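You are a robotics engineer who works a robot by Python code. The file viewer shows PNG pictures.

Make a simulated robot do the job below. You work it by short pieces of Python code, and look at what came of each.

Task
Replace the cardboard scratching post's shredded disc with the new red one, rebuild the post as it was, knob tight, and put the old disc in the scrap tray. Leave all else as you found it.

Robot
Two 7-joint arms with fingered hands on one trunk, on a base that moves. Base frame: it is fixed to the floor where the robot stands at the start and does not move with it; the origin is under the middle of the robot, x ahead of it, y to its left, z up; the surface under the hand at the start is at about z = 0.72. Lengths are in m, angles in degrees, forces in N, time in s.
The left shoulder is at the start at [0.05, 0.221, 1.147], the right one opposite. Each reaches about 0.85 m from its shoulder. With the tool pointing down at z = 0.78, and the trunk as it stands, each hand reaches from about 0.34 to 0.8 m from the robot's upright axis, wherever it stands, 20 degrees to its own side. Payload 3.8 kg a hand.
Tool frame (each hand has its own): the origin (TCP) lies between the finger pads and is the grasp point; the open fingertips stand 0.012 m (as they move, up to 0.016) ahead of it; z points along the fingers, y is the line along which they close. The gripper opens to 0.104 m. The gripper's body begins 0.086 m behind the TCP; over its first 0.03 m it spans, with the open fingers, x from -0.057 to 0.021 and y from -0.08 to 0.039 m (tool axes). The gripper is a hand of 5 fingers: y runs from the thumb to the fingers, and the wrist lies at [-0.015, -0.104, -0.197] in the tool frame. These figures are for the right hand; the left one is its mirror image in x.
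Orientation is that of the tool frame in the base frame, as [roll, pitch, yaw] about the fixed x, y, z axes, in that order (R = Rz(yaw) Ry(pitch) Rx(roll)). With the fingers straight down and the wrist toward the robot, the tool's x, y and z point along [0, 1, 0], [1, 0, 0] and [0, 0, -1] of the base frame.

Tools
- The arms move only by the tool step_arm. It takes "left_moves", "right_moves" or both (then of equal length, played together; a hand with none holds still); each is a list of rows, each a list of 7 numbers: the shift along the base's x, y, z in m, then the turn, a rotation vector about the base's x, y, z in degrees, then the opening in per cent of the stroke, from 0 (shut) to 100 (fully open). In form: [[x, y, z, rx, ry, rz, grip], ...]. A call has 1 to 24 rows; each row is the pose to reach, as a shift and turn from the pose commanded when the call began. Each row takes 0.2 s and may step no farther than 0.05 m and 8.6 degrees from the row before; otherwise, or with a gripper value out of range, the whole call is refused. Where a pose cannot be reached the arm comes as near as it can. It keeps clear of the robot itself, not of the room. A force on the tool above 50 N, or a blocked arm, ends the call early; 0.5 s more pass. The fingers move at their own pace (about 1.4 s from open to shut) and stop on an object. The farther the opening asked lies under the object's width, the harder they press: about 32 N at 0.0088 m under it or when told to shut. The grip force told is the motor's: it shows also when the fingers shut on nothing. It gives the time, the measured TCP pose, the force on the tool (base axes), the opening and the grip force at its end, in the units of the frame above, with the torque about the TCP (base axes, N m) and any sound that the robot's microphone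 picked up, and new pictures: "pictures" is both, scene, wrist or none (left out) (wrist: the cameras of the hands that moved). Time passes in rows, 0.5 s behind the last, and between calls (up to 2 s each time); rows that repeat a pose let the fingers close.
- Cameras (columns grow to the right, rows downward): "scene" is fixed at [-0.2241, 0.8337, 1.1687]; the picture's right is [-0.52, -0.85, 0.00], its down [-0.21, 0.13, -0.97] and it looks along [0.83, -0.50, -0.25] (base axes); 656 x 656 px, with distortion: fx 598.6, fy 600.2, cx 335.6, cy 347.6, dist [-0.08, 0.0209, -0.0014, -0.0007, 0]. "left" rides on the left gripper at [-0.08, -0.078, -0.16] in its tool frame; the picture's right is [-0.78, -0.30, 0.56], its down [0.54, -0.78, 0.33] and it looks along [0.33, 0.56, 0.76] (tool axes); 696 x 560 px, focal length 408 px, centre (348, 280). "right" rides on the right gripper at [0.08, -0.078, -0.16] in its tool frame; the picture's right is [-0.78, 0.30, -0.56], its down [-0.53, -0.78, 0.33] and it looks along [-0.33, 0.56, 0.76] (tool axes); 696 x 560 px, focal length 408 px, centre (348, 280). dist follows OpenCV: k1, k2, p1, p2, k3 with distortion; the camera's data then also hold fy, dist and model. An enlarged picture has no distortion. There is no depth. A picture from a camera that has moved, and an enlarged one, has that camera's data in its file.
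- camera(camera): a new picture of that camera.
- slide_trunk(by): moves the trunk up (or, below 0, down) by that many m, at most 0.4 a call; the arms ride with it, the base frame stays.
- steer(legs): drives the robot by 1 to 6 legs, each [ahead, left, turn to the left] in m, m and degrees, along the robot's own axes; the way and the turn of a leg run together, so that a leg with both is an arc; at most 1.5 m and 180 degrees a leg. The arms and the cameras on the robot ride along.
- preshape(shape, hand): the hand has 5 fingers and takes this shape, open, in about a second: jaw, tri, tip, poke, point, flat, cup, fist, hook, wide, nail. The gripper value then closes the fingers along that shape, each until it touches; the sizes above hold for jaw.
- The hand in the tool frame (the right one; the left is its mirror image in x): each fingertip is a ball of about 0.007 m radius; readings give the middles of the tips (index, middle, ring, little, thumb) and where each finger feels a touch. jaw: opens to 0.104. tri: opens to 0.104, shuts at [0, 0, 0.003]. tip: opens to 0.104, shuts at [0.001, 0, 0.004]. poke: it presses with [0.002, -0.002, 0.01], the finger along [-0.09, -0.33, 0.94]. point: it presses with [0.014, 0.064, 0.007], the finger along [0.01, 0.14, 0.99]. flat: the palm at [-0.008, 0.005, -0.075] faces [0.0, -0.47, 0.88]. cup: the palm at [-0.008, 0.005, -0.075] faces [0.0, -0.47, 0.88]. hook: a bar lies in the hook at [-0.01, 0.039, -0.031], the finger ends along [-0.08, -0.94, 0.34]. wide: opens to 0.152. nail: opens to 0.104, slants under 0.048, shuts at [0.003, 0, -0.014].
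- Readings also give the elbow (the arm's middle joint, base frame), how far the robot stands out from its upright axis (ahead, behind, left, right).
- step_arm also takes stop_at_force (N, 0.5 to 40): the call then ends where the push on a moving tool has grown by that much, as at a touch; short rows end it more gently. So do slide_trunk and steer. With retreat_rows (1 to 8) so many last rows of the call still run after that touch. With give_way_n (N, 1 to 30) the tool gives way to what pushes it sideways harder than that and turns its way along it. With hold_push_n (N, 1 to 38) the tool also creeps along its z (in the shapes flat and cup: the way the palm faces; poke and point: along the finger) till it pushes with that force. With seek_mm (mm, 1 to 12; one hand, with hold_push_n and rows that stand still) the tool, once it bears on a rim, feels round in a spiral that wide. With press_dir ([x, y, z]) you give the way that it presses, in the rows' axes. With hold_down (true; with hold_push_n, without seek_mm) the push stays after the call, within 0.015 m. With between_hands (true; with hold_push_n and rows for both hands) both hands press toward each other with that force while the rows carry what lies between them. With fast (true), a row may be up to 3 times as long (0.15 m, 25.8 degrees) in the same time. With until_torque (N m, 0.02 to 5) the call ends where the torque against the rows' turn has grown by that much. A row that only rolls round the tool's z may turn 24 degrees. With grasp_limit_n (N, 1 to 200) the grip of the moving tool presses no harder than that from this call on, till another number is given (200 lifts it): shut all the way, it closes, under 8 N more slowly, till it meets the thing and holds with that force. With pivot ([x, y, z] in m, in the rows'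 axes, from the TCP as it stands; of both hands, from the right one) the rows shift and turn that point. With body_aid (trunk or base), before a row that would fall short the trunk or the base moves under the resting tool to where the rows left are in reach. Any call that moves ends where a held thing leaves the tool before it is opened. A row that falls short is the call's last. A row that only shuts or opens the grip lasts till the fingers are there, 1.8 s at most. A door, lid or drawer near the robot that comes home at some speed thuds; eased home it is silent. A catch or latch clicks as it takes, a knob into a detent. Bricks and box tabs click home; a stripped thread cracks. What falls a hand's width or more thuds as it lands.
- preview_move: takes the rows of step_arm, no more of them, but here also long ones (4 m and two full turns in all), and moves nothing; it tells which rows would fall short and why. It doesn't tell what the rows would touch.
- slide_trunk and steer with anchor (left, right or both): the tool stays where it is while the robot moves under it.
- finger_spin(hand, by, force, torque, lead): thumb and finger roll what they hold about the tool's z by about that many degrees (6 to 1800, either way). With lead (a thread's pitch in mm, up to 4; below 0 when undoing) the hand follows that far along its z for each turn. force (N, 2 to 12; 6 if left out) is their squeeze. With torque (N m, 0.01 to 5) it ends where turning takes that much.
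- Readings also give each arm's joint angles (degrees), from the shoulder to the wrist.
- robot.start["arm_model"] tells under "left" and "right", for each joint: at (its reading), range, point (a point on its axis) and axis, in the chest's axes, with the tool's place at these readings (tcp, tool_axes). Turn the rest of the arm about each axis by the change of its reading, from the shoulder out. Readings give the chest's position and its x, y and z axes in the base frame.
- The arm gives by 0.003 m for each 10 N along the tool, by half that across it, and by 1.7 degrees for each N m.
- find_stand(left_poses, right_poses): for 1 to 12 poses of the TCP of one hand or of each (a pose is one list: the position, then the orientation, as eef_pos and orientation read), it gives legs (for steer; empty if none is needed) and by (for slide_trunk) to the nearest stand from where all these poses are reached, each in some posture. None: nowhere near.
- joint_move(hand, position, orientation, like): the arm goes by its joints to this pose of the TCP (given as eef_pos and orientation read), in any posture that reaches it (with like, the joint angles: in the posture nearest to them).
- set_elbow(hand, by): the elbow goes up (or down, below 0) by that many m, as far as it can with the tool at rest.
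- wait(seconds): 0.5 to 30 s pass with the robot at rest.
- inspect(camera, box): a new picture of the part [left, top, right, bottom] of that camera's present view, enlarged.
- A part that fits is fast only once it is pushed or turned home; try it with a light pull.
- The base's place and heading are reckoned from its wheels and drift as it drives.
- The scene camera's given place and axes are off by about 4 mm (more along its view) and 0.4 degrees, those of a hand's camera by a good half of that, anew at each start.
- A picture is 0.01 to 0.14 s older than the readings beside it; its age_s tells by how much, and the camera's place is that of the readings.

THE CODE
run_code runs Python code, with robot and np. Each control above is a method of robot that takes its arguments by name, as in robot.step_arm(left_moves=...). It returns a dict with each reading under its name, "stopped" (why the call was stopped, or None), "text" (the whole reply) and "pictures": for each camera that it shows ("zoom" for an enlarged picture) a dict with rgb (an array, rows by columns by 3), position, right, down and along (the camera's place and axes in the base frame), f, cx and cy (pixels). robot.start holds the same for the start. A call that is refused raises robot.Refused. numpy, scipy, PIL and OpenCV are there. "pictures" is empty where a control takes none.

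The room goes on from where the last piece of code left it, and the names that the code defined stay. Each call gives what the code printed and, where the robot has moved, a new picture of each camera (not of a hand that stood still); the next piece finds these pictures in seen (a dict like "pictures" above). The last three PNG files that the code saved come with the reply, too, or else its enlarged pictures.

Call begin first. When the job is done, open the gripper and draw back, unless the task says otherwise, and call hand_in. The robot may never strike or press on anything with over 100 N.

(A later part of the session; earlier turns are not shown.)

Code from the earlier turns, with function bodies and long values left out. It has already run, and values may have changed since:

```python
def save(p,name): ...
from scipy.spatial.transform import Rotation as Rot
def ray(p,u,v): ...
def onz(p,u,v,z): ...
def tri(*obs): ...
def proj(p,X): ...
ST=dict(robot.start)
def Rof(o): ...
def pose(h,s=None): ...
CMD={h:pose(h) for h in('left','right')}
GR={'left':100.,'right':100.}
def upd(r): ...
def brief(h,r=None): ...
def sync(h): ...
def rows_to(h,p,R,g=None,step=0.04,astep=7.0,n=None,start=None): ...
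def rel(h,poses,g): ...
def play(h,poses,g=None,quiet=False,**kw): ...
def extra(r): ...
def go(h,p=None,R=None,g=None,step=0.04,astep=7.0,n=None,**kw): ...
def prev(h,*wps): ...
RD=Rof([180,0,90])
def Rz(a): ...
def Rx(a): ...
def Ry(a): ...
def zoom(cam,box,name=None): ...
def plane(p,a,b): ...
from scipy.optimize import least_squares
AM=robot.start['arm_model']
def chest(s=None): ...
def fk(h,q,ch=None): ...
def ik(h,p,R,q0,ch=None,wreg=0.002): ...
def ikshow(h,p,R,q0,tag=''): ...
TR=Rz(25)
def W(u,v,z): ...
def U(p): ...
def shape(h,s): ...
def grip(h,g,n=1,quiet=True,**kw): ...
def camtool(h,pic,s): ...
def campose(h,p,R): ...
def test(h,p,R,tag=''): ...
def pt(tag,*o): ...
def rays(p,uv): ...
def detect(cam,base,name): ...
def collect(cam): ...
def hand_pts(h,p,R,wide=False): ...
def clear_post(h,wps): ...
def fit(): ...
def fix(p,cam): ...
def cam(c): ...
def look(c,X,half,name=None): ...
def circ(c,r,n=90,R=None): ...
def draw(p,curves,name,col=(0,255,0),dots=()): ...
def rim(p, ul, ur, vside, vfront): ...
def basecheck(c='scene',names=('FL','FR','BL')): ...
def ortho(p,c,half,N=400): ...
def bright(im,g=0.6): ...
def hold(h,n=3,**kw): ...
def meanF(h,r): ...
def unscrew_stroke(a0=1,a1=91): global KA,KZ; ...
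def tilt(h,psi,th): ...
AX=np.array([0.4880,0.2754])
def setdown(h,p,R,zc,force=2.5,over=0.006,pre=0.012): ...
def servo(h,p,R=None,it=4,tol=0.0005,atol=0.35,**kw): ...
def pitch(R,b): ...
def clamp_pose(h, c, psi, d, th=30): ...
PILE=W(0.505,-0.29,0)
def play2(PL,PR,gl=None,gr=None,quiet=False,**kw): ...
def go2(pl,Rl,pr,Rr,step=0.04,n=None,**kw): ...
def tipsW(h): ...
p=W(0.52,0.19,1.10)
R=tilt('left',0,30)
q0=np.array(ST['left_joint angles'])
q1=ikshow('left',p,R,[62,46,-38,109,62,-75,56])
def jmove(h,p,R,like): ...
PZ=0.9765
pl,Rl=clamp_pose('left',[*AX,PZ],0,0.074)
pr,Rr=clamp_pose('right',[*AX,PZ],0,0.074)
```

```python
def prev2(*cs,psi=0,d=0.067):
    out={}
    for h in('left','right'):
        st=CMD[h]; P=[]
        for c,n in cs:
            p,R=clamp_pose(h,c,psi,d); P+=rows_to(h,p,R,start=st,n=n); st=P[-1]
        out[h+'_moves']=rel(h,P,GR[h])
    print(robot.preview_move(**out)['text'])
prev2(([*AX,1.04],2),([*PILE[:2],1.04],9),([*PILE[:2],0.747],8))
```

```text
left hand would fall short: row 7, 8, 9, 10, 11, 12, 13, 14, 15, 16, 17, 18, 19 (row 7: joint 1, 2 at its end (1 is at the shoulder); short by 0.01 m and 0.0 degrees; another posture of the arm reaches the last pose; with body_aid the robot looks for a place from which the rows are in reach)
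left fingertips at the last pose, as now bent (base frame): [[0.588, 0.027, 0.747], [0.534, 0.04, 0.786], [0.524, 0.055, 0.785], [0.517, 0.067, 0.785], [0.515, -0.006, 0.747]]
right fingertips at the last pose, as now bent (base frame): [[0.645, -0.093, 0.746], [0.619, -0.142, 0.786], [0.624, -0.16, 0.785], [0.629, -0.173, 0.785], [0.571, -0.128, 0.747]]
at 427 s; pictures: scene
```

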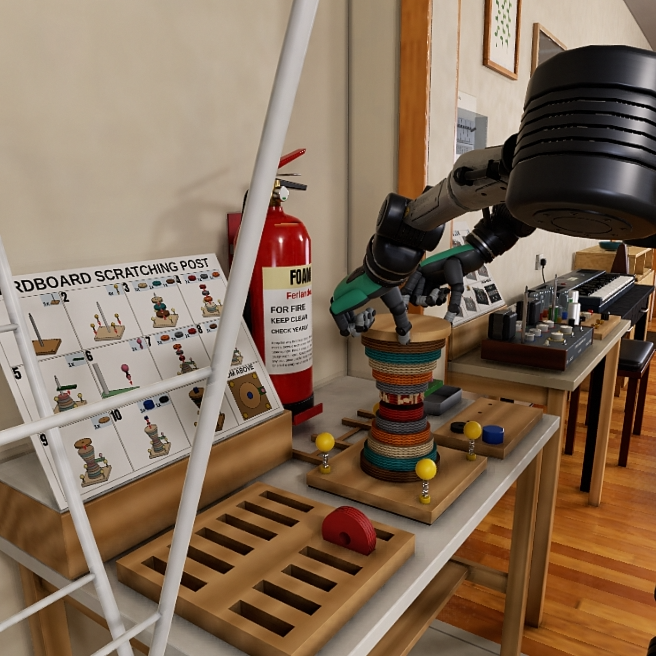

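```python
p,R=clamp_pose('left',[*AX,PZ],0,0.10); go('left',p,R,quiet=True)
go('left',W(0.50,0.21,1.10),R,quiet=True)
p=W(0.50,0.21,1.10)
def ikq(h,p,R,q0,w=0.01):
    rg=np.array(AM[h]['range']); q0=np.array(q0,float)
    def f(q):
        pp,RR,_=fk(h,q); return np.r_[(pp-p)*10,(RR*R.inv()).as_rotvec(),w*np.radians(q-q0)]
    s=least_squares(f,q0,bounds=(rg[:,0]+1,rg[:,1]-1)); pp,RR,pts=fk(h,s.x); print(s.x.round(1),np.linalg.norm(pp-p).round(4),'elb',U(pts[3])); return s.x
q1=ikq('left',p,R,[50,46,-25,115,62,-80,56])
print(ST['left_joint angles'])
try: jmove('left',p,R,q1)
except robot.Refused as e: print('refused',e)
```

```text
[ 58.7  54.4 -11.7 116.3  77.3 -91.2  50.4] 0.0 elb [0.2112 0.455  1.0254]
[-30.2, 103.1, 61.3, 116.2, 104.0, -57.3, 49.9]
left t 433.5 pos [0.3649, 0.4014, 1.1004] ori [179.9, 30.2, 115.1] F [0.0, 0.2, -0.4] T [0.0, 0.0, 0.01] w 0.0678 gf 0.1 elb [-0.0959, 0.5044, 1.1921] stop None
[] [-20.9, 104.6, 51.1, 116.2, 106.0, -54.9, 49.5] [0.1263 0.4977 1.1921]
at 434 s; pictures: scene, left
```

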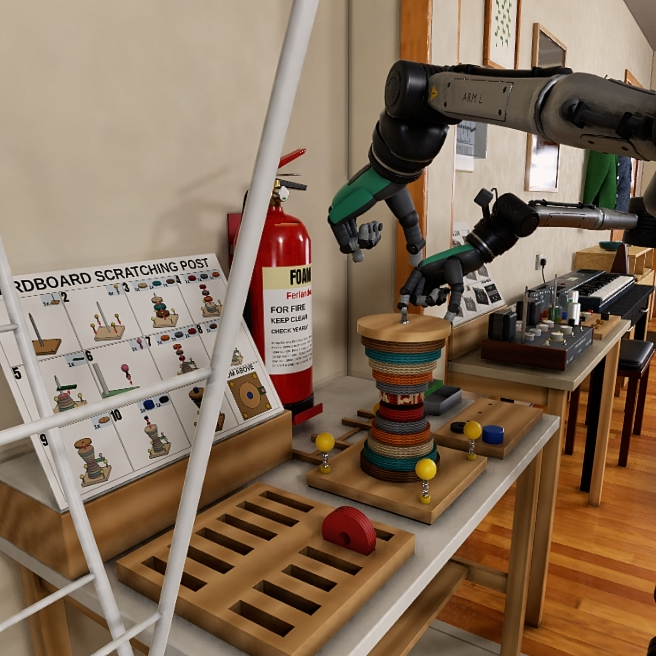

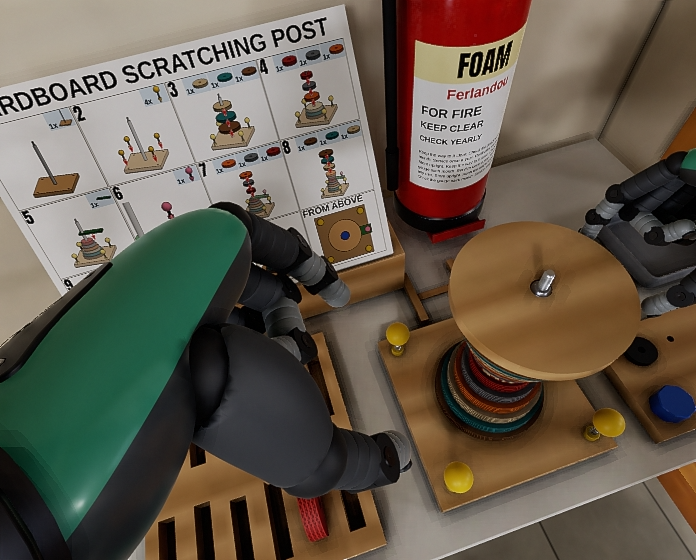

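```python
go('left',W(0.46,0.32,1.12),TR*Ry(-45)*RD); print(ST['left_joint angles'],U(ST['left_elbow']))
for i in range(3):
    r=upd(robot.set_elbow(hand='left',by=-0.09)); print(extra(r),r['left_joint angles'],U(r['left_elbow']),r['left_eef_pos'])
    if r['left_elbow'][2]<0.97: break
go('left',W(0.53,0.20,1.08),TR*Ry(-20)*RD*Rot.from_euler('y',-15,degrees=True)); print(ST['left_joint angles'],U(ST['left_elbow']))
p,R=clamp_pose('left',[*AX,1.02],0,0.09); go('left',p,R); print(ST['left_joint angles'],U(ST['left_elbow']))
prev2(([*AX,1.04],2),([*PILE[:2],1.04],9),([*PILE[:2],0.747],8))
```

```text
NOTE err 0.0205 9.6 None
left hand out of reach, approached as far as the arm can: row 7 (row 7: joint 4 at its end (1 is at the shoulder); short by 0.006 m and 3.0 degrees)
left joints allow a turn about the tool's z of: [220.0, 0.0]
left t 435.4 pos [0.2964, 0.4702, 1.1188] ori [142.8, 5.3, 113.4] F [0.8, 0.6, -0.1] T [0.04, 0.03, -0.01] w 0.0678 gf 0.0 elb [-0.1726, 0.4739, 1.0392] stop None
[-14.4, 69.6, 53.2, 143.9, 55.3, -60.8, 45.3] [0.0439 0.5024 1.0392]
[] [17.0, 51.5, 29.4, 143.8, 49.8, -77.7, 31.6] [0.1089 0.4594 0.9528] [0.2966, 0.4698, 1.1186]
left joints allow a turn about the tool's z of: [210.0, -120.0]
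left t 438.1 pos [0.3967, 0.4051, 1.0796] ori [159.6, 13.9, 109.6] F [0.3, 0.6, -0.4] T [0.0, 0.04, -0.03] w 0.0678 gf 0.1 elb [-0.0068, 0.4929, 1.0067] stop None
[52.2, 53.8, -15.0, 127.5, 52.6, -81.7, 45.9] [0.2021 0.4496 1.0067]
left joints allow a turn about the tool's z of: [140.0, -160.0]
left t 439.3 pos [0.4509, 0.3572, 1.022] ori [-179.9, 30.3, 114.8] F [0.2, -0.4, -0.5] T [0.0, -0.03, -0.01] w 0.0678 gf 0.1 elb [0.056, 0.4653, 0.9791] stop None
[56.7, 40.0, -22.9, 111.0, 59.7, -84.8, 50.4] [0.2474 0.398  0.9791]
every row is in reach
left fingertips at the last pose, as now bent (base frame): [[0.589, 0.027, 0.745], [0.535, 0.04, 0.784], [0.525, 0.055, 0.783], [0.518, 0.067, 0.783], [0.515, -0.006, 0.745]]
right fingertips at the last pose, as now bent (base frame): [[0.645, -0.093, 0.746], [0.619, -0.142, 0.786], [0.624, -0.16, 0.785], [0.629, -0.173, 0.785], [0.571, -0.128, 0.747]]
at 439 s; pictures: scene, left
```

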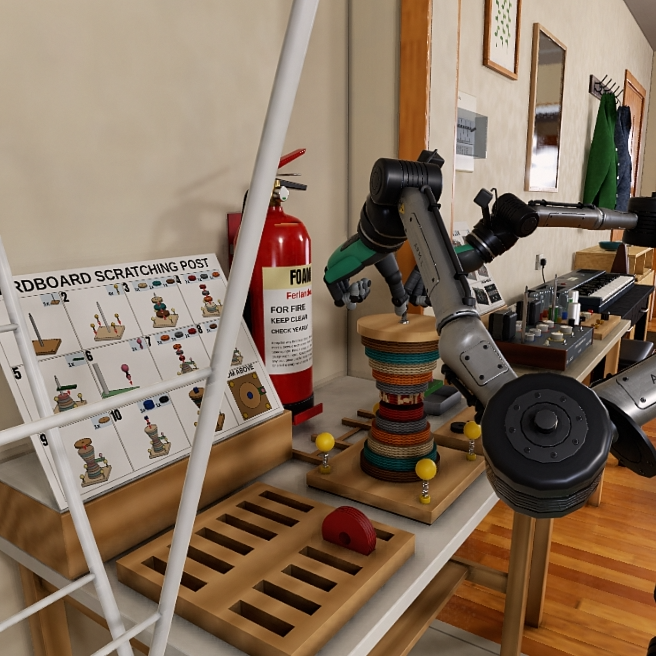

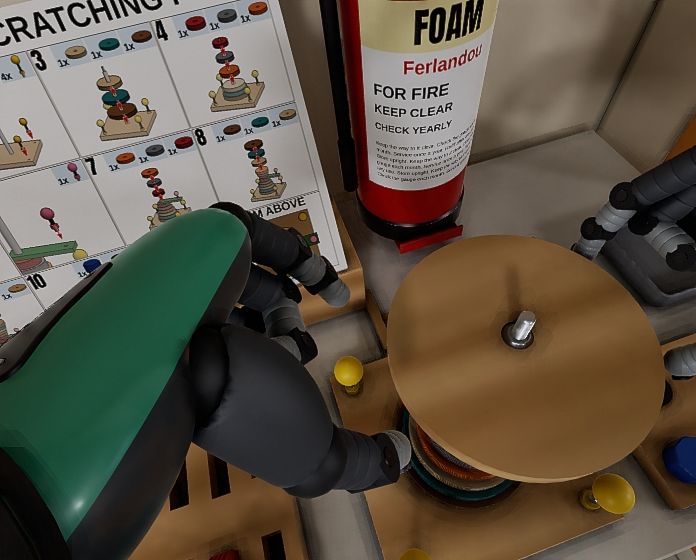

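```python
def clamp_go(c,d,psi=0,**kw):
    pl,Rl=clamp_pose('left',c,psi,d); pr,Rr=clamp_pose('right',c,psi,d); return go2(pl,Rl,pr,Rr,**kw)
def gap():
    a,b=pose('left')[0],pose('right')[0]; return (U(a-b)*1000).round(1)
clamp_go([*AX,1.04],0.085,quiet=True)
clamp_go([*AX,1.04],0.067,quiet=True); print(gap())
A=np.array([*AX,1.04]); B=np.array([*PILE[:2],1.04])
for s in(0.33,0.66,1.0):
    clamp_go(A+(B-A)*s,0.067,quiet=True,step=0.02); print(gap(),ST['left_joint angles'],ST['right_joint angles'],ST['chest position'])
for z in(0.95,0.86,0.80,0.765):
    clamp_go([*PILE[:2],z],0.067,quiet=True,step=0.015,stop_at_force=5); print(gap(),ST['left_joint angles'],ST['right_joint angles'],ST['chest position'])
    if ST['stopped']: break
brief('left');brief('right')
zoom('scene',[380,320,580,520],'a.png');
```

```text
[  0.4 137.1  -1.9]
[  0.2 137.5  -1.7] [66.5, 24.3, -37.0, 110.6, 47.0, -90.0, 65.0] [105.0, 64.8, -81.6, 113.9, 83.3, -56.8, 63.1] [0.0179, 0.0076, 1.1288]
[ -0.1 135.8   0.4] [74.3, 11.6, -49.7, 103.9, 39.9, -89.5, 76.3] [101.7, 80.6, -77.8, 112.8, 96.3, -56.5, 43.0] [0.0183, 0.0077, 1.1284]
[  1.3 139.8  -3.9] [83.6, -3.1, -60.7, 89.6, 37.6, -85.7, 86.2] [99.4, 90.8, -75.7, 103.6, 110.1, -60.0, 20.8] [0.0183, 0.0079, 1.1284]
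[ -0.  137.6  -2.2] [78.0, 1.6, -70.5, 91.7, 33.5, -76.3, 91.5] [90.6, 92.6, -82.1, 105.6, 110.6, -46.2, 14.7] [0.0183, 0.0075, 1.1286]
[  1.8 138.5  -3.2] [70.4, 3.1, -76.7, 88.7, 25.8, -67.4, 93.9] [82.1, 90.3, -88.0, 103.0, 113.6, -33.2, 6.2] [0.0181, 0.0075, 1.1289]
[ -0.6 139.1  -1.7] [65.9, 2.9, -80.3, 84.0, 20.9, -60.9, 95.8] [76.1, 85.9, -90.9, 98.3, 119.1, -25.7, -2.3] [0.0182, 0.0075, 1.1287]
[ -0.5 137.7   0.1] [63.0, 2.2, -81.5, 80.5, 17.8, -57.2, 96.4] [71.8, 83.1, -91.3, 94.8, 125.1, -22.1, -9.8] [0.0184, 0.0075, 1.1287]
left t 460.9 pos [0.5509, 0.0121, 0.7673] ori [-180.0, 30.0, 114.7] F [0.4, 0.5, 0.3] T [0.01, -0.01, -0.02] w 0.0678 gf 0.0 elb [0.1818, 0.3104, 0.9508] stop None
right t 460.9 pos [0.6096, -0.1125, 0.7672] ori [179.9, -30.0, 114.9] F [0.7, 0.1, -0.6] T [-0.03, -0.03, 0.02] w 0.0663 gf 0.1 elb [0.3207, -0.4102, 1.0894] stop None
at 461 s; pictures: scene, right, left, a.png
```

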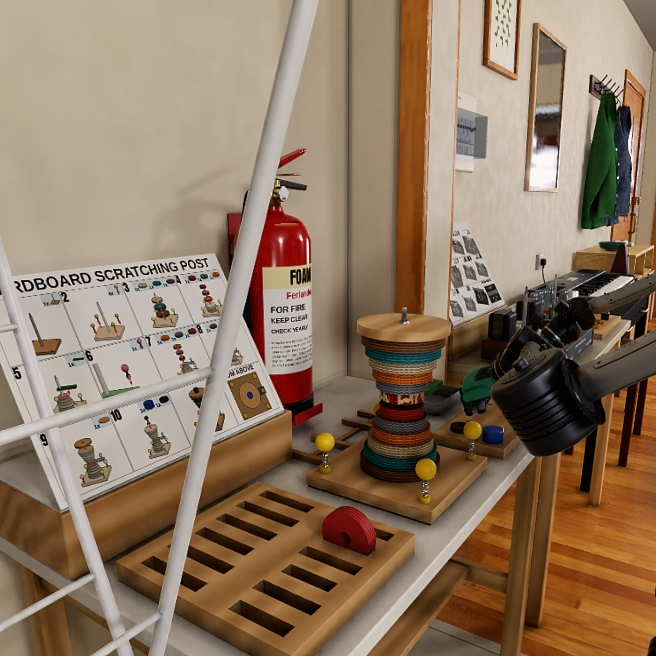

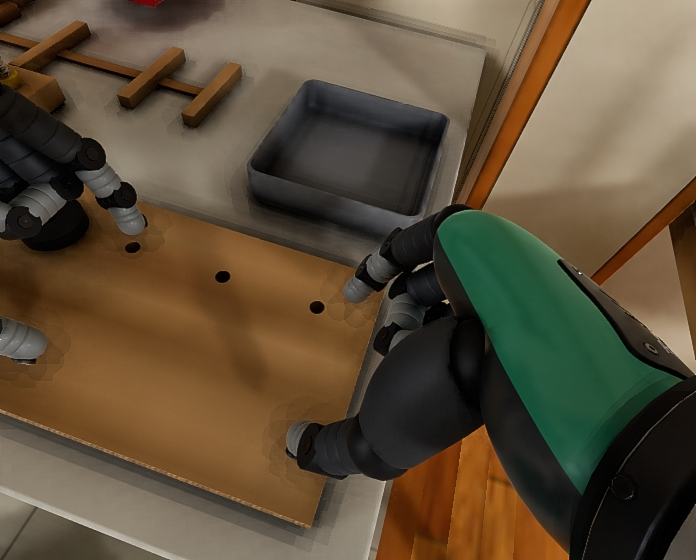

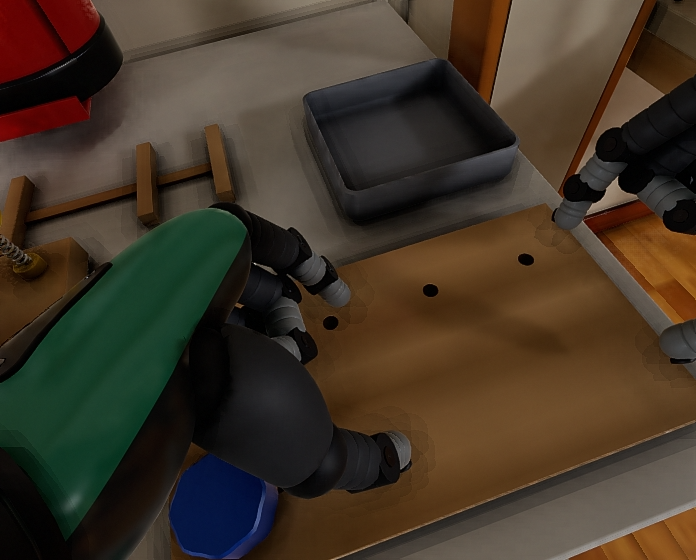

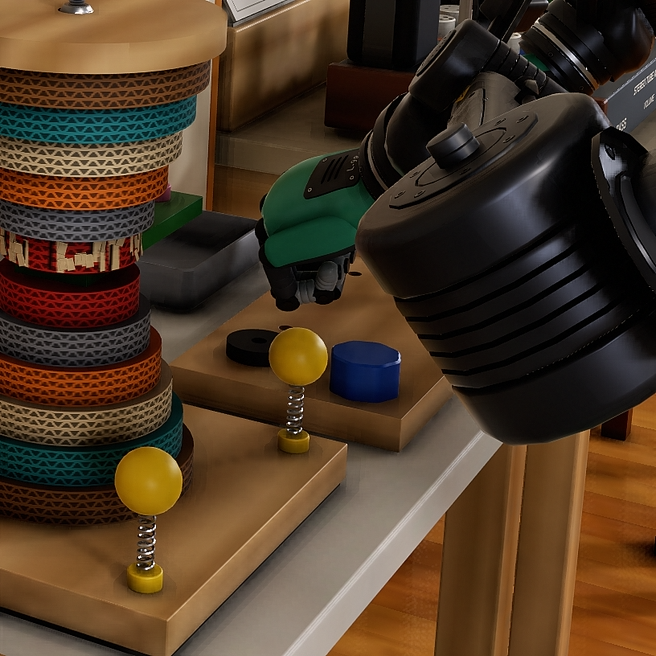

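```python
clamp_go([*PILE[:2],1.04],0.075,quiet=True,step=0.03)
clamp_go([*AX,1.04],0.075,quiet=True,step=0.03); print(ST['left_joint angles'],ST['right_joint angles'])
clamp_go([*AX,PZ+0.015],0.075,quiet=True,step=0.03)
clamp_go([*AX,PZ],0.075,quiet=True,step=0.004,stop_at_force=3)
pl,Rl=clamp_pose('left',[*AX,PZ],0,0.070); pr,Rr=clamp_pose('right',[*AX,PZ],0,0.070)
go2(pl,Rl,pr,Rr,quiet=True,n=2)
print(servo('left',pl,Rl,it=3),servo('right',pr,Rr,it=3))
for h in('left','right'): print(h,U(tipsW(h)[[0,4]]-[*AX,0]))
def rows2(dv,n): return [[*map(float,np.array(dv)*(i+1)/n),0,0,0,63.] for i in range(n)]
def squeeze_move(dv,n,F=10,pad=0,**kw):
    rw=rows2(dv,n); rw=rw+[rw[-1]]*pad
    r=upd(robot.step_arm(left_moves=rw,right_moves=rw,between_hands=True,hold_push_n=F,**kw)); sync('left'); sync('right')
    print([l for l in extra(r) if 'joints allow' not in l]); 
    print('  mid',U((pose('left')[0]+pose('right')[0])/2),'gap',gap(),'FL',U(r['left_wrist_force']).round(1),'FR',U(r['right_wrist_force']).round(1),'t',r['t'])
    return r
r=squeeze_move([0,0,0],4,grasp_limit_n=200)
for h in('left','right'): print(h,U(tipsW(h)[[0,4]]-[*AX,0]),ST[h+'_fingertips'][0],ST[h+'_fingertips'][4],ST[h+'_grip_width'],ST[h+'_finger_force'])
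look('scene',[*AX,0.985],70,'a.png');
```

```text
[69.5, 49.0, -39.3, 109.9, 67.6, -76.0, 57.3] [100.1, 46.2, -76.7, 108.2, 71.2, -62.5, 76.0]
[ 0.7229 -0.1276  1.3689] [-2.3229 -0.9724  0.6689]
left [[ 0.0391  0.0679  0.9774]
 [-0.0395  0.0704  0.9779]]
right [[ 0.0383 -0.0692  0.9774]
 [-0.0437 -0.0706  0.9776]]
['left_mean force: [-1.9, 5.01, 0.3]', 'left_touch: [[-0.002, 0.0318, 0.0059], -, -, -, [-0.0001, -0.0311, 0.0058]]', 'right_mean force: [2.35, -4.37, 0.28]', 'right_touch: [[0.0011, 0.0398, 0.0062], -, -, -, [0.0012, -0.0388, 0.005]]']
  mid [0.5589 0.0438 0.9787] gap [  0.7 131.5  -0.4] FL [ 1.4 10.4  0.9] FR [-0.1 -8.2  0.1] t 474.7
left [[ 0.0341  0.0648  0.9749]
 [-0.0323  0.0685  0.9727]] [0.0005, 0.0336, 0.0039] [0.005, -0.0328, 0.0038] 0.0536 3.3
right [[ 0.0423 -0.0647  0.9741]
 [-0.0424 -0.0664  0.9752]] [-0.0013, 0.0425, 0.0045] [-0.0032, -0.0422, 0.0027] 0.0683 7.5
at 475 s; pictures: scene, right, left, a.png
```

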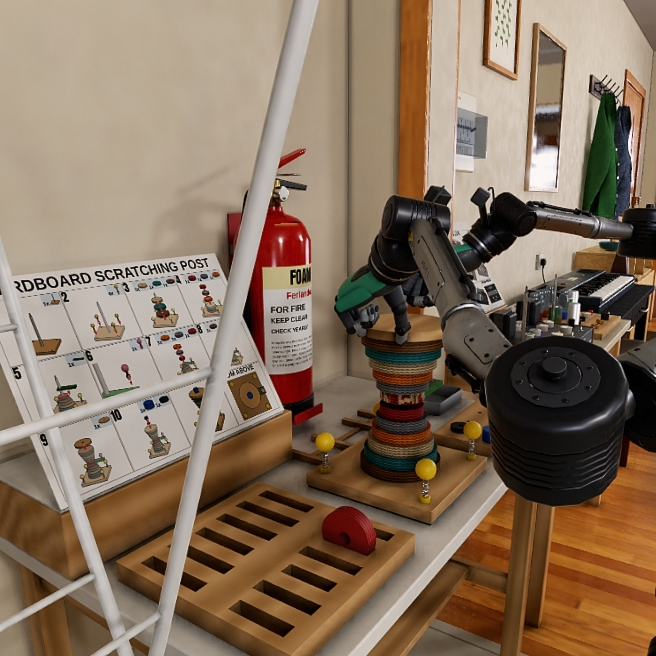

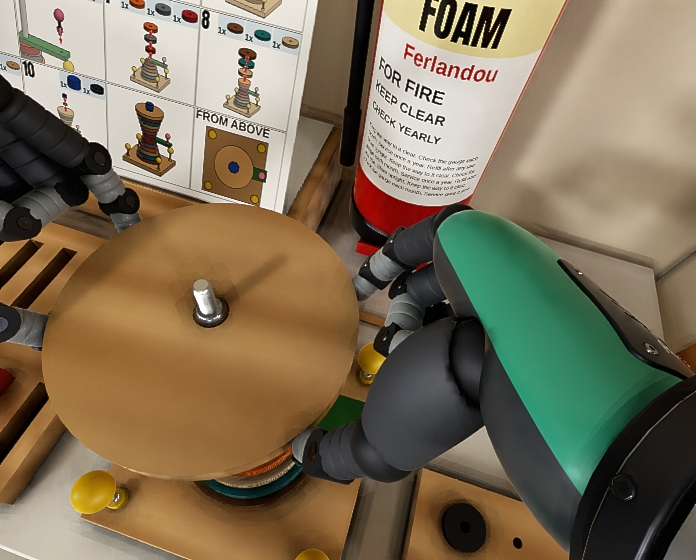

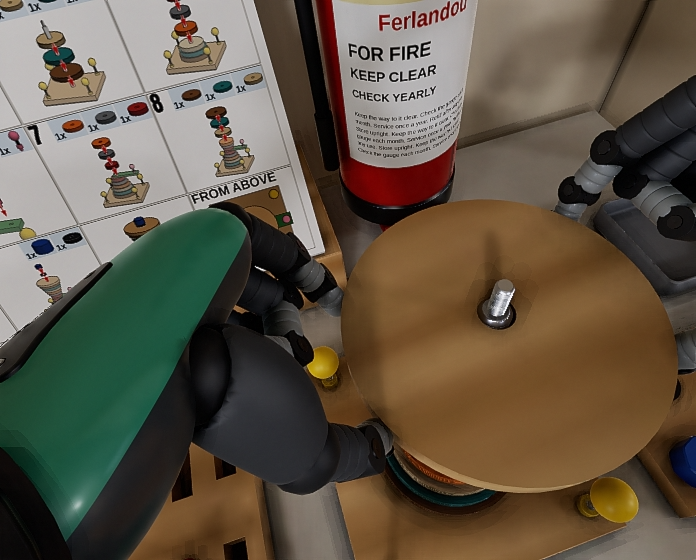

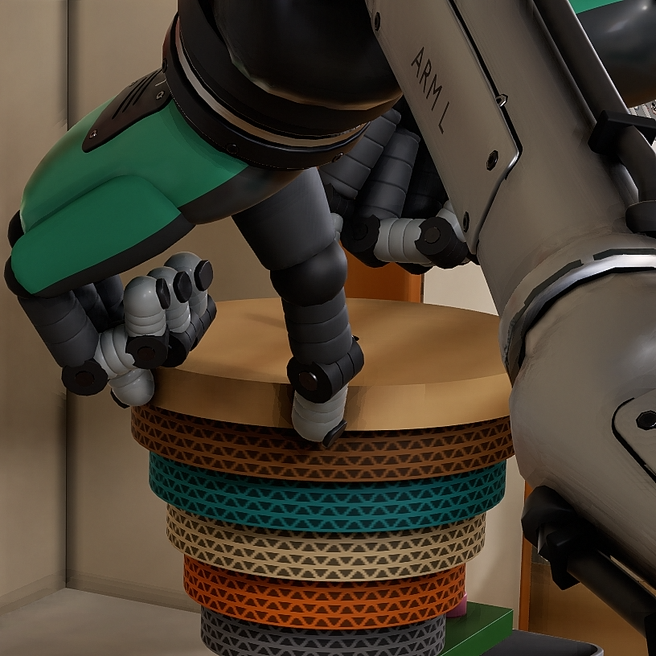

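```python
def tipinfo(c=None):
    for h in('left','right'): print(' ',h,U(tipsW(h)[[0,4]]-[*AX,0]).round(4).tolist(),ST[h+'_fingertips'][0],ST[h+'_fingertips'][4],ST[h+'_grip_width'],ST[h+'_finger_force'])
r=upd(robot.wait(seconds=3)); print(extra(r)); tipinfo()
r=squeeze_move([0,0,0],6); tipinfo()
look('right',[*W(0.558,0.105,0.977)],90,'a.png'); look('left',[*W(0.558,-0.02,0.977)],100,'b.png');
```

```text
['left_mean force: [-3.01, 7.25, 0.1]', 'left_touch: [[-0.0018, 0.0356, 0.0058], -, -, -, [-0.0001, -0.0351, 0.0054]]', 'right_mean force: [4.07, -7.87, 0.31]', 'right_touch: [[0.0025, 0.0337, 0.0052], -, -, -, [-0.0001, -0.0334, 0.005]]']
  left [[0.039, 0.0649, 0.9761], [-0.0382, 0.0681, 0.9766]] [0.0011, 0.0386, 0.0029] [0.0036, -0.0386, 0.001] 0.0603 0.1
  right [[0.035, -0.0672, 0.9755], [-0.0372, -0.0684, 0.9767]] [-0.0026, 0.0354, 0.0038] [-0.0039, -0.0367, 0.002] 0.0563 0.4
['left_mean force: [-3.41, 8.28, 0.34]', 'left_touch: [[-0.0025, 0.0358, 0.0051], -, -, -, [0.0001, -0.0359, 0.0046]]', 'right_mean force: [4.83, -9.06, 1.19]', 'right_touch: [[0.0025, 0.0335, 0.0059], -, -, -, [0.0001, -0.0331, 0.0048]]']
  mid [0.5589 0.0428 0.9791] gap [  1.7 131.7  -2.3] FL [ 0.1  9.1 -0.4] FR [ -0.4 -11.6   1.9] t 479.0
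  left [[0.0397, 0.0648, 0.9749], [-0.0375, 0.0678, 0.9753]] [0.0011, 0.0386, 0.0029] [0.0036, -0.0386, 0.001] 0.0604 0.5
  right [[0.0347, -0.0673, 0.9755], [-0.0357, -0.0681, 0.9754]] [-0.0026, 0.0354, 0.0038] [-0.0043, -0.035, 0.0034] 0.0572 0.1
at 479 s; pictures: scene, right, left, a.png, b.png
```

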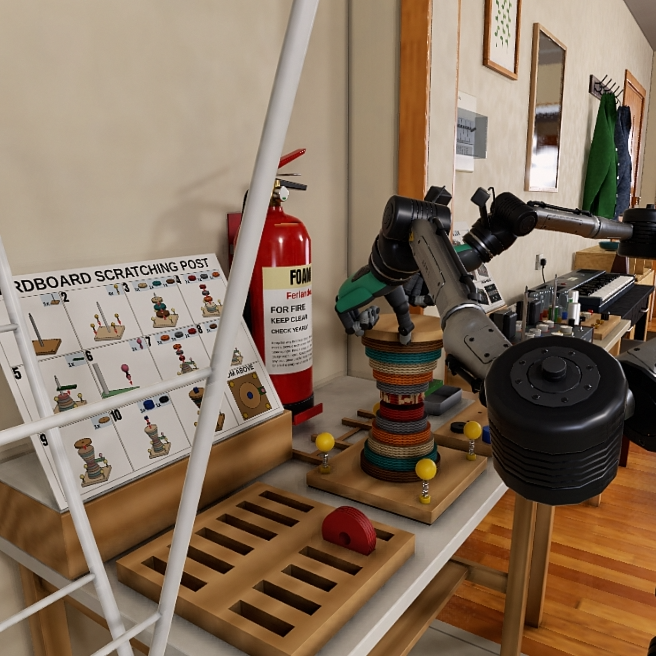

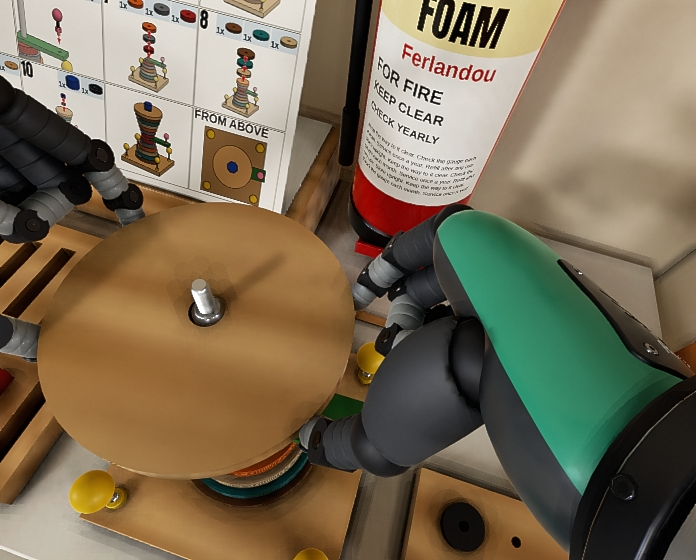

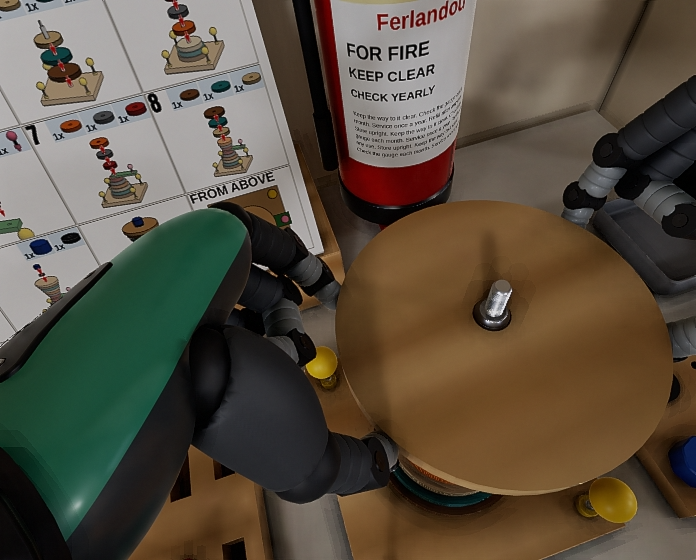

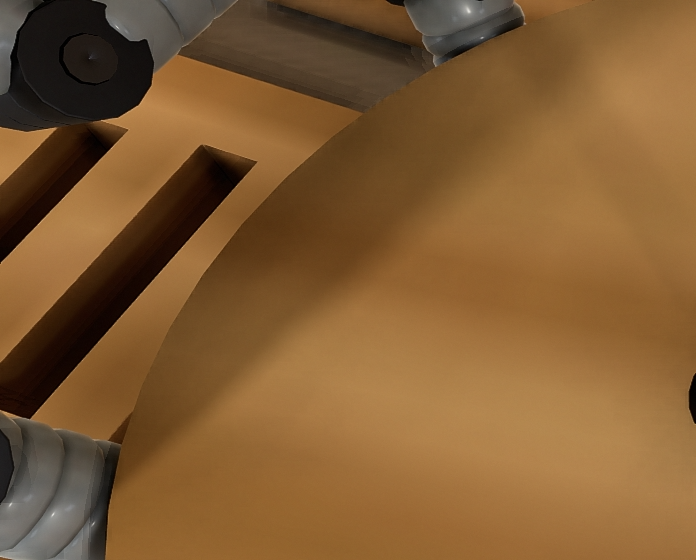

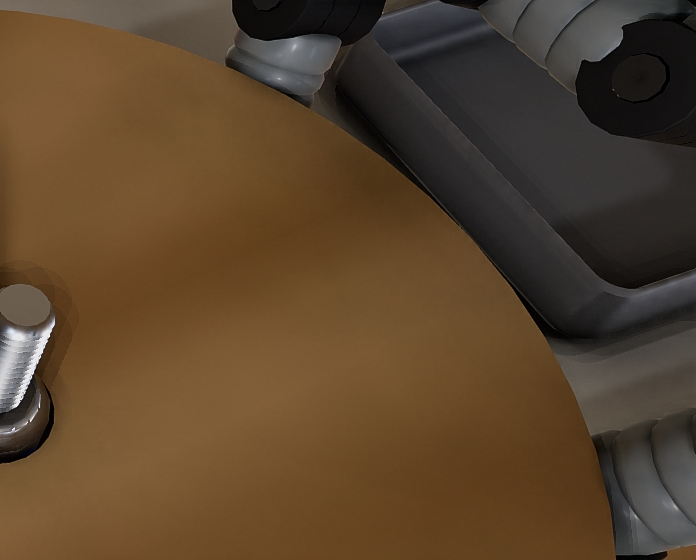

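```python
r=squeeze_move([0,0,0.007],4,pad=2); tipinfo()
za=look('scene',[*AX,0.985],60,'a.png')
for i in range(5):
    r=upd(robot.wait(seconds=2)); print(U(r['left_mean force']).round(1),U(r['right_mean force']).round(1),r['left_grip_width'],r['right_grip_width'],r['left_finger_force'],r['right_finger_force'],gap())
r=squeeze_move([0,0,0],10); tipinfo()
zb=look('scene',[*AX,0.985],60,'b.png');
```

```text
['left_mean force: [-3.64, 8.48, -1.44]', 'left_touch: [[-0.0022, 0.0358, 0.0053], -, -, -, [-0.0002, -0.0354, 0.0054]]', 'right_mean force: [4.35, -9.82, -1.53]', 'right_touch: [[0.0012, 0.0335, 0.0059], -, -, -, [-0.0012, -0.0325, 0.005]]']
  mid [0.5603 0.0434 0.9858] gap [  1.5 133.    0. ] FL [-0.3  7.7 -1.4] FR [ -0.8 -11.8   0.5] t 480.4
  left [[0.0409, 0.0661, 0.9827], [-0.0363, 0.0691, 0.9831]] [0.0011, 0.0386, 0.0029] [0.0036, -0.0386, 0.001] 0.0604 0.6
  right [[0.0362, -0.0673, 0.9809], [-0.035, -0.0684, 0.9806]] [-0.0026, 0.0354, 0.0038] [-0.0048, -0.0358, 0.0036] 0.0578 0.8
[ 0.3  8.7 -1.5] [ -0.2 -11.7  -1.2] 0.0604 0.0578 0.7 0.9 [  1.4 133.1  -0.2]
[ 0.   8.6 -1.3] [ -0.2 -11.6  -1. ] 0.0604 0.0578 0.7 0.5 [  1.4 133.1  -0.1]
[ 0.4  8.7 -1.3] [ -0.3 -11.5  -1.3] 0.0604 0.0578 0.8 0.0 [  1.5 133.   -0.1]
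[ 0.2  8.7 -1.4] [ -0.1 -11.6  -1.1] 0.0604 0.0578 0.4 0.2 [  1.5 133.   -0.1]
[ 0.2  8.7 -1.2] [ -0.2 -11.7  -1.1] 0.0604 0.0578 0.9 0.7 [  1.4 133.   -0.1]
['left_mean force: [-3.68, 7.82, -1.33]', 'left_touch: [[-0.0018, 0.0358, 0.006], -, -, -, [0.0001, -0.0368, 0.0052]]', 'right_mean force: [4.74, -10.53, -1.25]', 'right_touch: [[0.0011, 0.0332, 0.0059], -, -, -, [-0.0012, -0.0333, 0.0045]]']
  mid [0.5603 0.0434 0.9859] gap [  1.4 133.   -0.1] FL [ 0.4  8.2 -1.1] FR [ -0.4 -11.6  -1.7] t 492.6
  left [[0.0409, 0.0661, 0.9827], [-0.0363, 0.0691, 0.9831]] [0.0011, 0.0386, 0.0029] [0.0036, -0.0386, 0.001] 0.0604 0.7
  right [[0.0363, -0.0672, 0.981], [-0.0349, -0.0683, 0.9807]] [-0.0026, 0.0354, 0.0038] [-0.0048, -0.0358, 0.0036] 0.0578 0.6
at 493 s; pictures: scene, right, left, a.png, b.png
```

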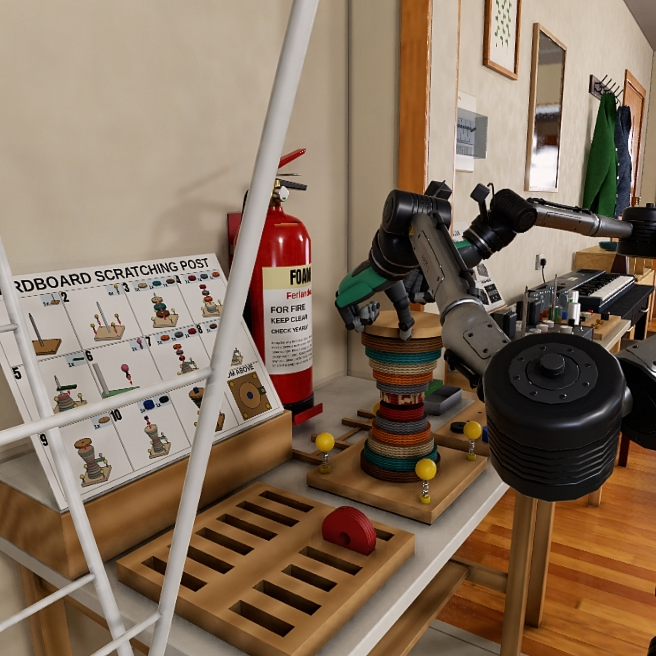

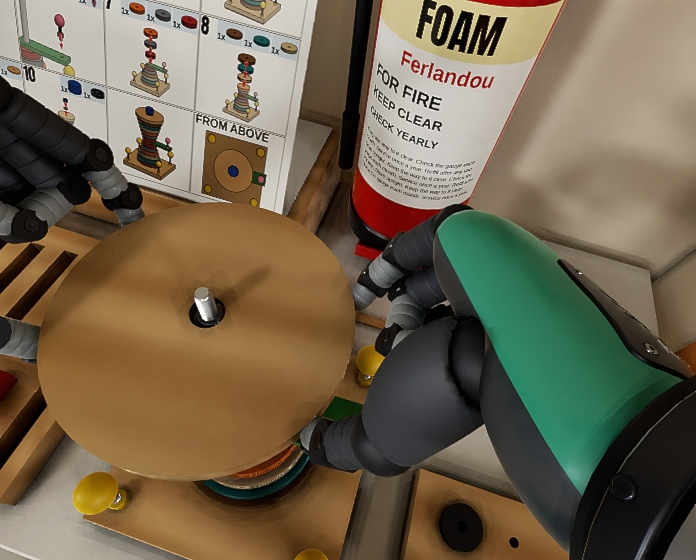

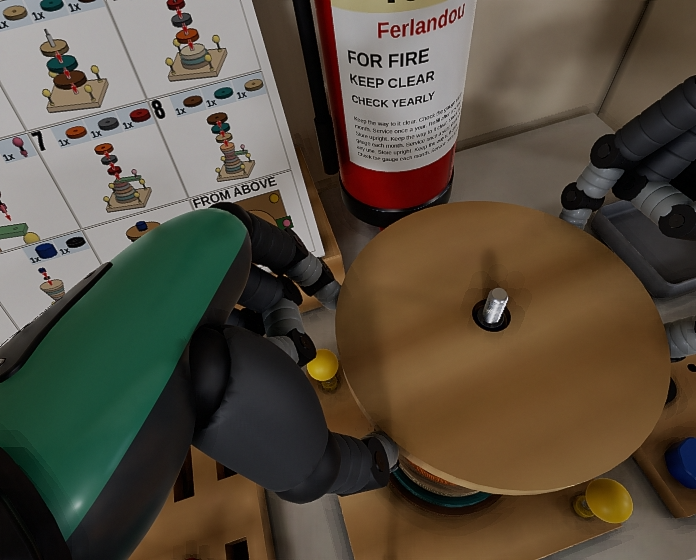

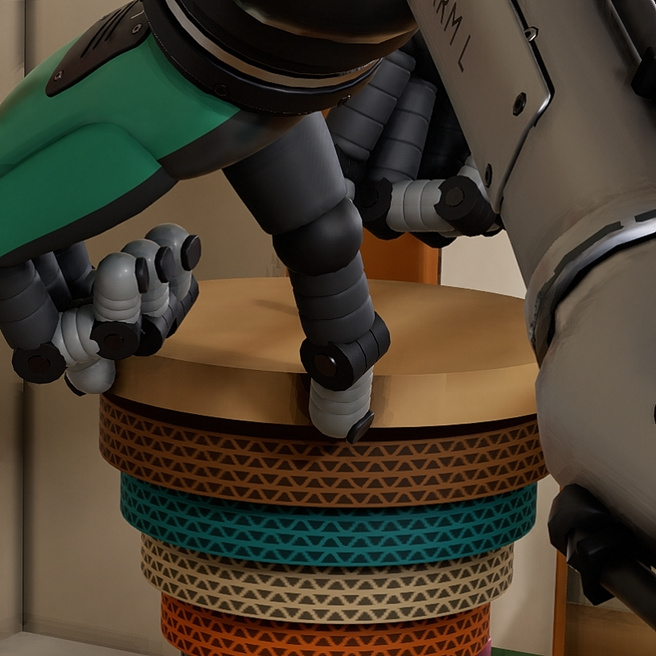

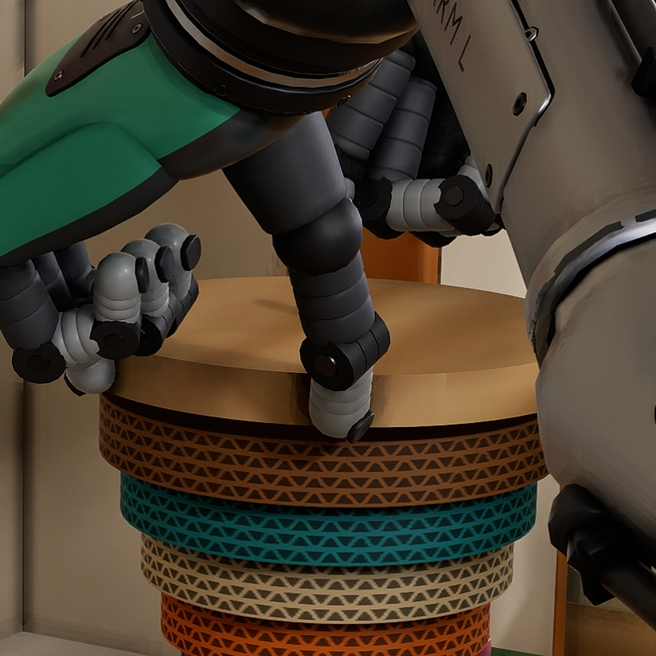

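```python
r=squeeze_move([0,0,0.03],12,pad=1); tipinfo()
r=squeeze_move([0,0,0.027],8,pad=2); tipinfo()
def mid(): return (pose('left')[0]+pose('right')[0])/2
zl=look('left',mid(),200,'a.png'); zr=look('right',mid(),200,'b.png')
PLATE_MID=mid()
```

```text
['left_touch: [[-0.0017, 0.0355, 0.0049], -, -, -, [-0.0002, -0.0359, 0.0048]]', 'right_touch: [[0.0014, 0.0335, 0.006], -, -, -, [-0.0006, -0.0324, 0.005]]']
  mid [0.5588 0.0428 1.0161] gap [  2.1 129.7  -1.6] FL [ 0.2 10.3  0.4] FR [  0.3 -10.7  -0.5] t 495.4
  left [[0.041, 0.0646, 1.012], [-0.0376, 0.068, 1.0107]] [0.0019, 0.0398, 0.0027] [0.0056, -0.0387, 0.0021] 0.0604 0.4
  right [[0.0344, -0.0663, 1.0121], [-0.0368, -0.0673, 1.0116]] [-0.0026, 0.0354, 0.0038] [-0.0048, -0.0358, 0.0036] 0.0578 0.9
['left_mean force: [-4.05, 9.26, -0.74]', 'left_touch: [[-0.0019, 0.0367, 0.0049], -, -, -, [0.0014, -0.0368, 0.0049]]', 'right_mean force: [4.43, -9.06, -0.38]', 'right_touch: [[-0.0001, 0.0337, 0.0065], -, -, -, [-0.0009, -0.0333, 0.0044]]']
  mid [0.5603 0.0434 1.0429] gap [  0.7 129.9  -0.7] FL [ 0.6 10.1 -1.4] FR [  0.2 -10.6   0. ] t 497.6
  left [[0.0418, 0.0653, 1.0393], [-0.0367, 0.0687, 1.038]] [0.0019, 0.0398, 0.0027] [0.0056, -0.0387, 0.0021] 0.0606 0.8
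  right [[0.0367, -0.0658, 1.0385], [-0.0346, -0.0668, 1.038]] [-0.0026, 0.0354, 0.0038] [-0.0048, -0.0358, 0.0036] 0.0574 0.3
at 498 s; pictures: scene, right, left, a.png, b.png
```

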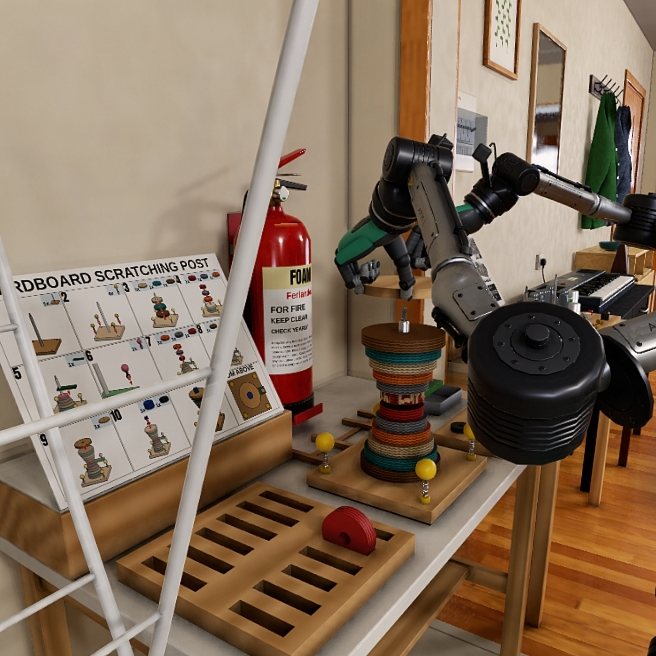

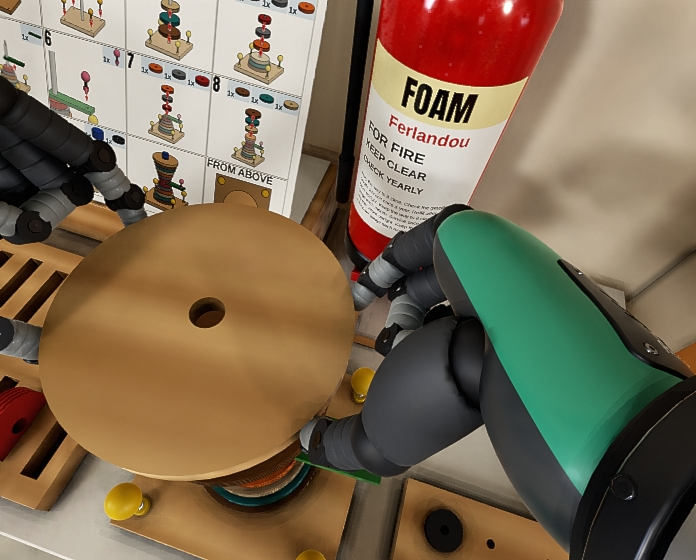

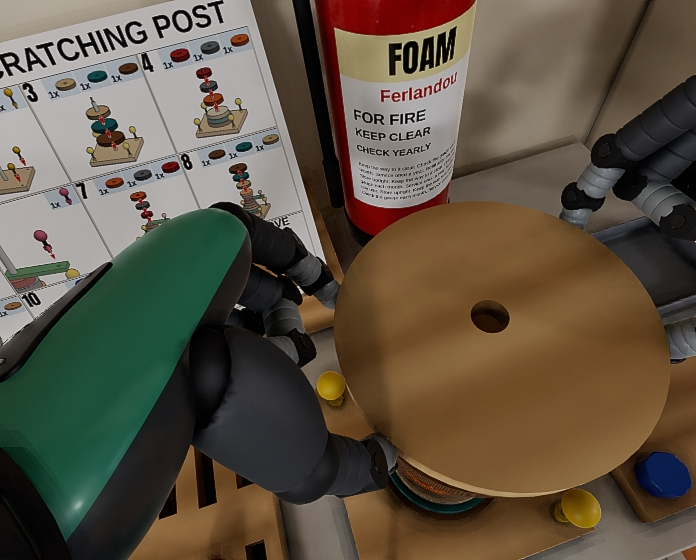

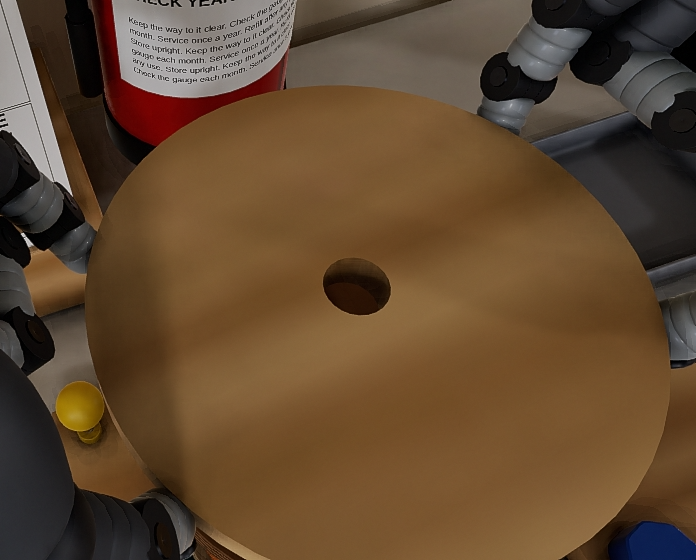

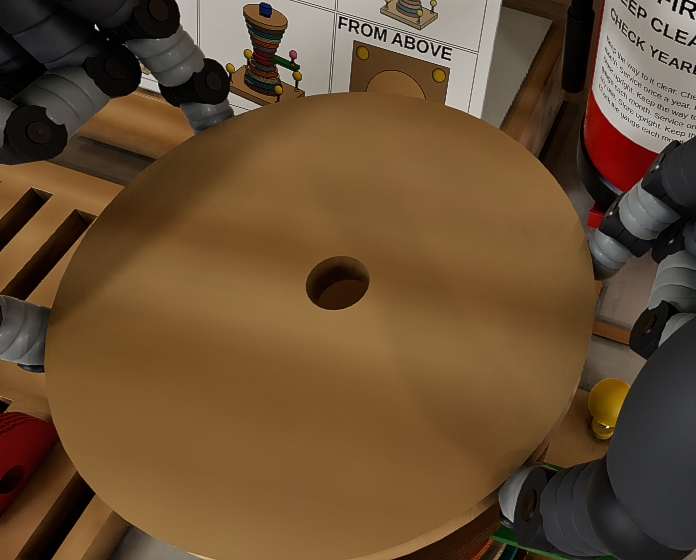

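```python
def carry2(target,step=0.005,F=10,**kw):
    while True:
        dv=np.array(target)-mid(); L=np.linalg.norm(dv); n=int(np.ceil(L/step))
        if n>23: dv=dv*23/n; n=23; last=False
        else: last=True
        r=squeeze_move(dv,max(n,1),F=F,pad=1 if last else 0,**kw)
        f=U(r['left_wrist_force'])[1]
        print('  w',r['left_grip_width'],r['right_grip_width'],r['left_joint angles'],r['right_joint angles'])
        if r['stopped'] or f<5 or gap()[1]<124: print('HALT'); return False
        if last: return True
ok=carry2([*PILE[:2],1.04])
if ok: ok=carry2([*PILE[:2],0.775])
tipinfo()
```

```text
['left_touch: [[-0.0021, 0.0369, 0.0051], -, -, -, [0.0009, -0.0369, 0.0049]]', 'right_touch: [[0.0012, 0.0343, 0.0064], -, -, -, [-0.0006, -0.0319, 0.0055]]']
  mid [ 0.54   -0.0697  1.042 ] gap [  2.9 129.6  -1.6] FL [-0.1 10.3 -0.1] FR [  0.4 -10.8  -0.8] t 502.6
  w 0.0615 0.0574 [75.0, 31.3, -47.8, 110.6, 53.5, -83.3, 72.2] [94.6, 63.7, -69.9, 114.5, 79.9, -61.4, 63.7]
['left_touch: [[-0.0018, 0.0371, 0.0043], -, -, -, [0.0006, -0.0368, 0.0052]]', 'right_touch: [[0.0017, 0.0325, 0.0055], -, -, -, [-0.0003, -0.0329, 0.0044]]']
  mid [ 0.5226 -0.1825  1.0412] gap [  1.1 128.4   0.1] FL [ 0.  10.2  0.2] FR [  0.1 -10.2   0.3] t 507.7
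  w 0.0617 0.0578 [79.7, 13.8, -55.7, 102.9, 43.9, -86.3, 81.1] [89.8, 80.3, -65.3, 113.1, 94.5, -58.4, 43.8]
['left_touch: [[-0.0023, 0.0373, 0.0045], -, -, -, [0.0007, -0.0382, 0.0046]]', 'right_touch: [[0.0015, 0.034, 0.0063], -, -, -, [0.0001, -0.0335, 0.0054]]']
  mid [ 0.5049 -0.2906  1.0402] gap [  1.9 132.2  -1.2] FL [-0.5 10.7 -2. ] FR [  0.1 -10.1  -0.7] t 512.5
  w 0.0622 0.0578 [83.6, -4.0, -61.0, 88.6, 37.1, -85.7, 86.2] [86.3, 90.9, -63.4, 104.7, 109.3, -59.3, 22.3]
['left_touch: [[-0.0017, 0.0364, 0.0055], -, -, -, [0.0014, -0.0384, 0.0051]]', 'right_touch: [[0.0011, 0.0334, 0.0059], -, -, -, [0.0001, -0.033, 0.006]]']
  mid [ 0.505  -0.2896  0.9277] gap [  3.3 130.6  -1.1] FL [-0.4 10.3 -0.8] FR [  0.3 -10.   -0.7] t 517.6
  w 0.0627 0.0579 [72.0, -0.3, -68.5, 90.2, 27.9, -76.3, 88.7] [75.6, 92.7, -71.7, 106.5, 110.0, -41.7, 14.7]
['left_touch: [[-0.0013, 0.0376, 0.0047], -, -, -, [0.0004, -0.0381, 0.0045]]', 'right_touch: [[0.0014, 0.0343, 0.0059], -, -, -, [0.0004, -0.0332, 0.0048]]']
  mid [ 0.5051 -0.2907  0.8133] gap [  3.9 129.   -1.8] FL [ 1.3 10.9 -0.9] FR [  0.1 -10.1  -0.8] t 522.7
  w 0.0628 0.0579 [61.9, 0.8, -74.4, 84.0, 18.2, -64.2, 90.6] [65.4, 86.9, -78.2, 100.4, 114.1, -27.1, 3.2]
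['left_touch: [[-0.0018, 0.0374, 0.005], -, -, -, [0.0009, -0.0379, 0.0049]]', 'right_touch: [[0.002, 0.0339, 0.006], -, -, -, [-0.0001, -0.0339, 0.0062]]']
  mid [ 0.506  -0.2888  0.775 ] gap [  3.  127.8  -2.8] FL [-1.2  9.  -1. ] FR [-0.2 -8.6 -0.9] t 524.8
  w 0.0629 0.0579 [58.7, 0.5, -75.8, 80.1, 15.0, -59.5, 91.2] [61.7, 83.8, -79.3, 96.9, 117.8, -23.1, -2.7]
  left [[-0.0114, -0.2676, 0.7703], [-0.0916, -0.2645, 0.7698]] [0.0021, 0.0397, 0.0026] [0.0052, -0.0404, 0.0014] 0.0629 0.8
  right [[-0.0188, -0.3968, 0.7717], [-0.09, -0.398, 0.771]] [-0.0026, 0.0354, 0.0038] [-0.0048, -0.0358, 0.0036] 0.0579 1.0
at 525 s; pictures: scene, right, left
```

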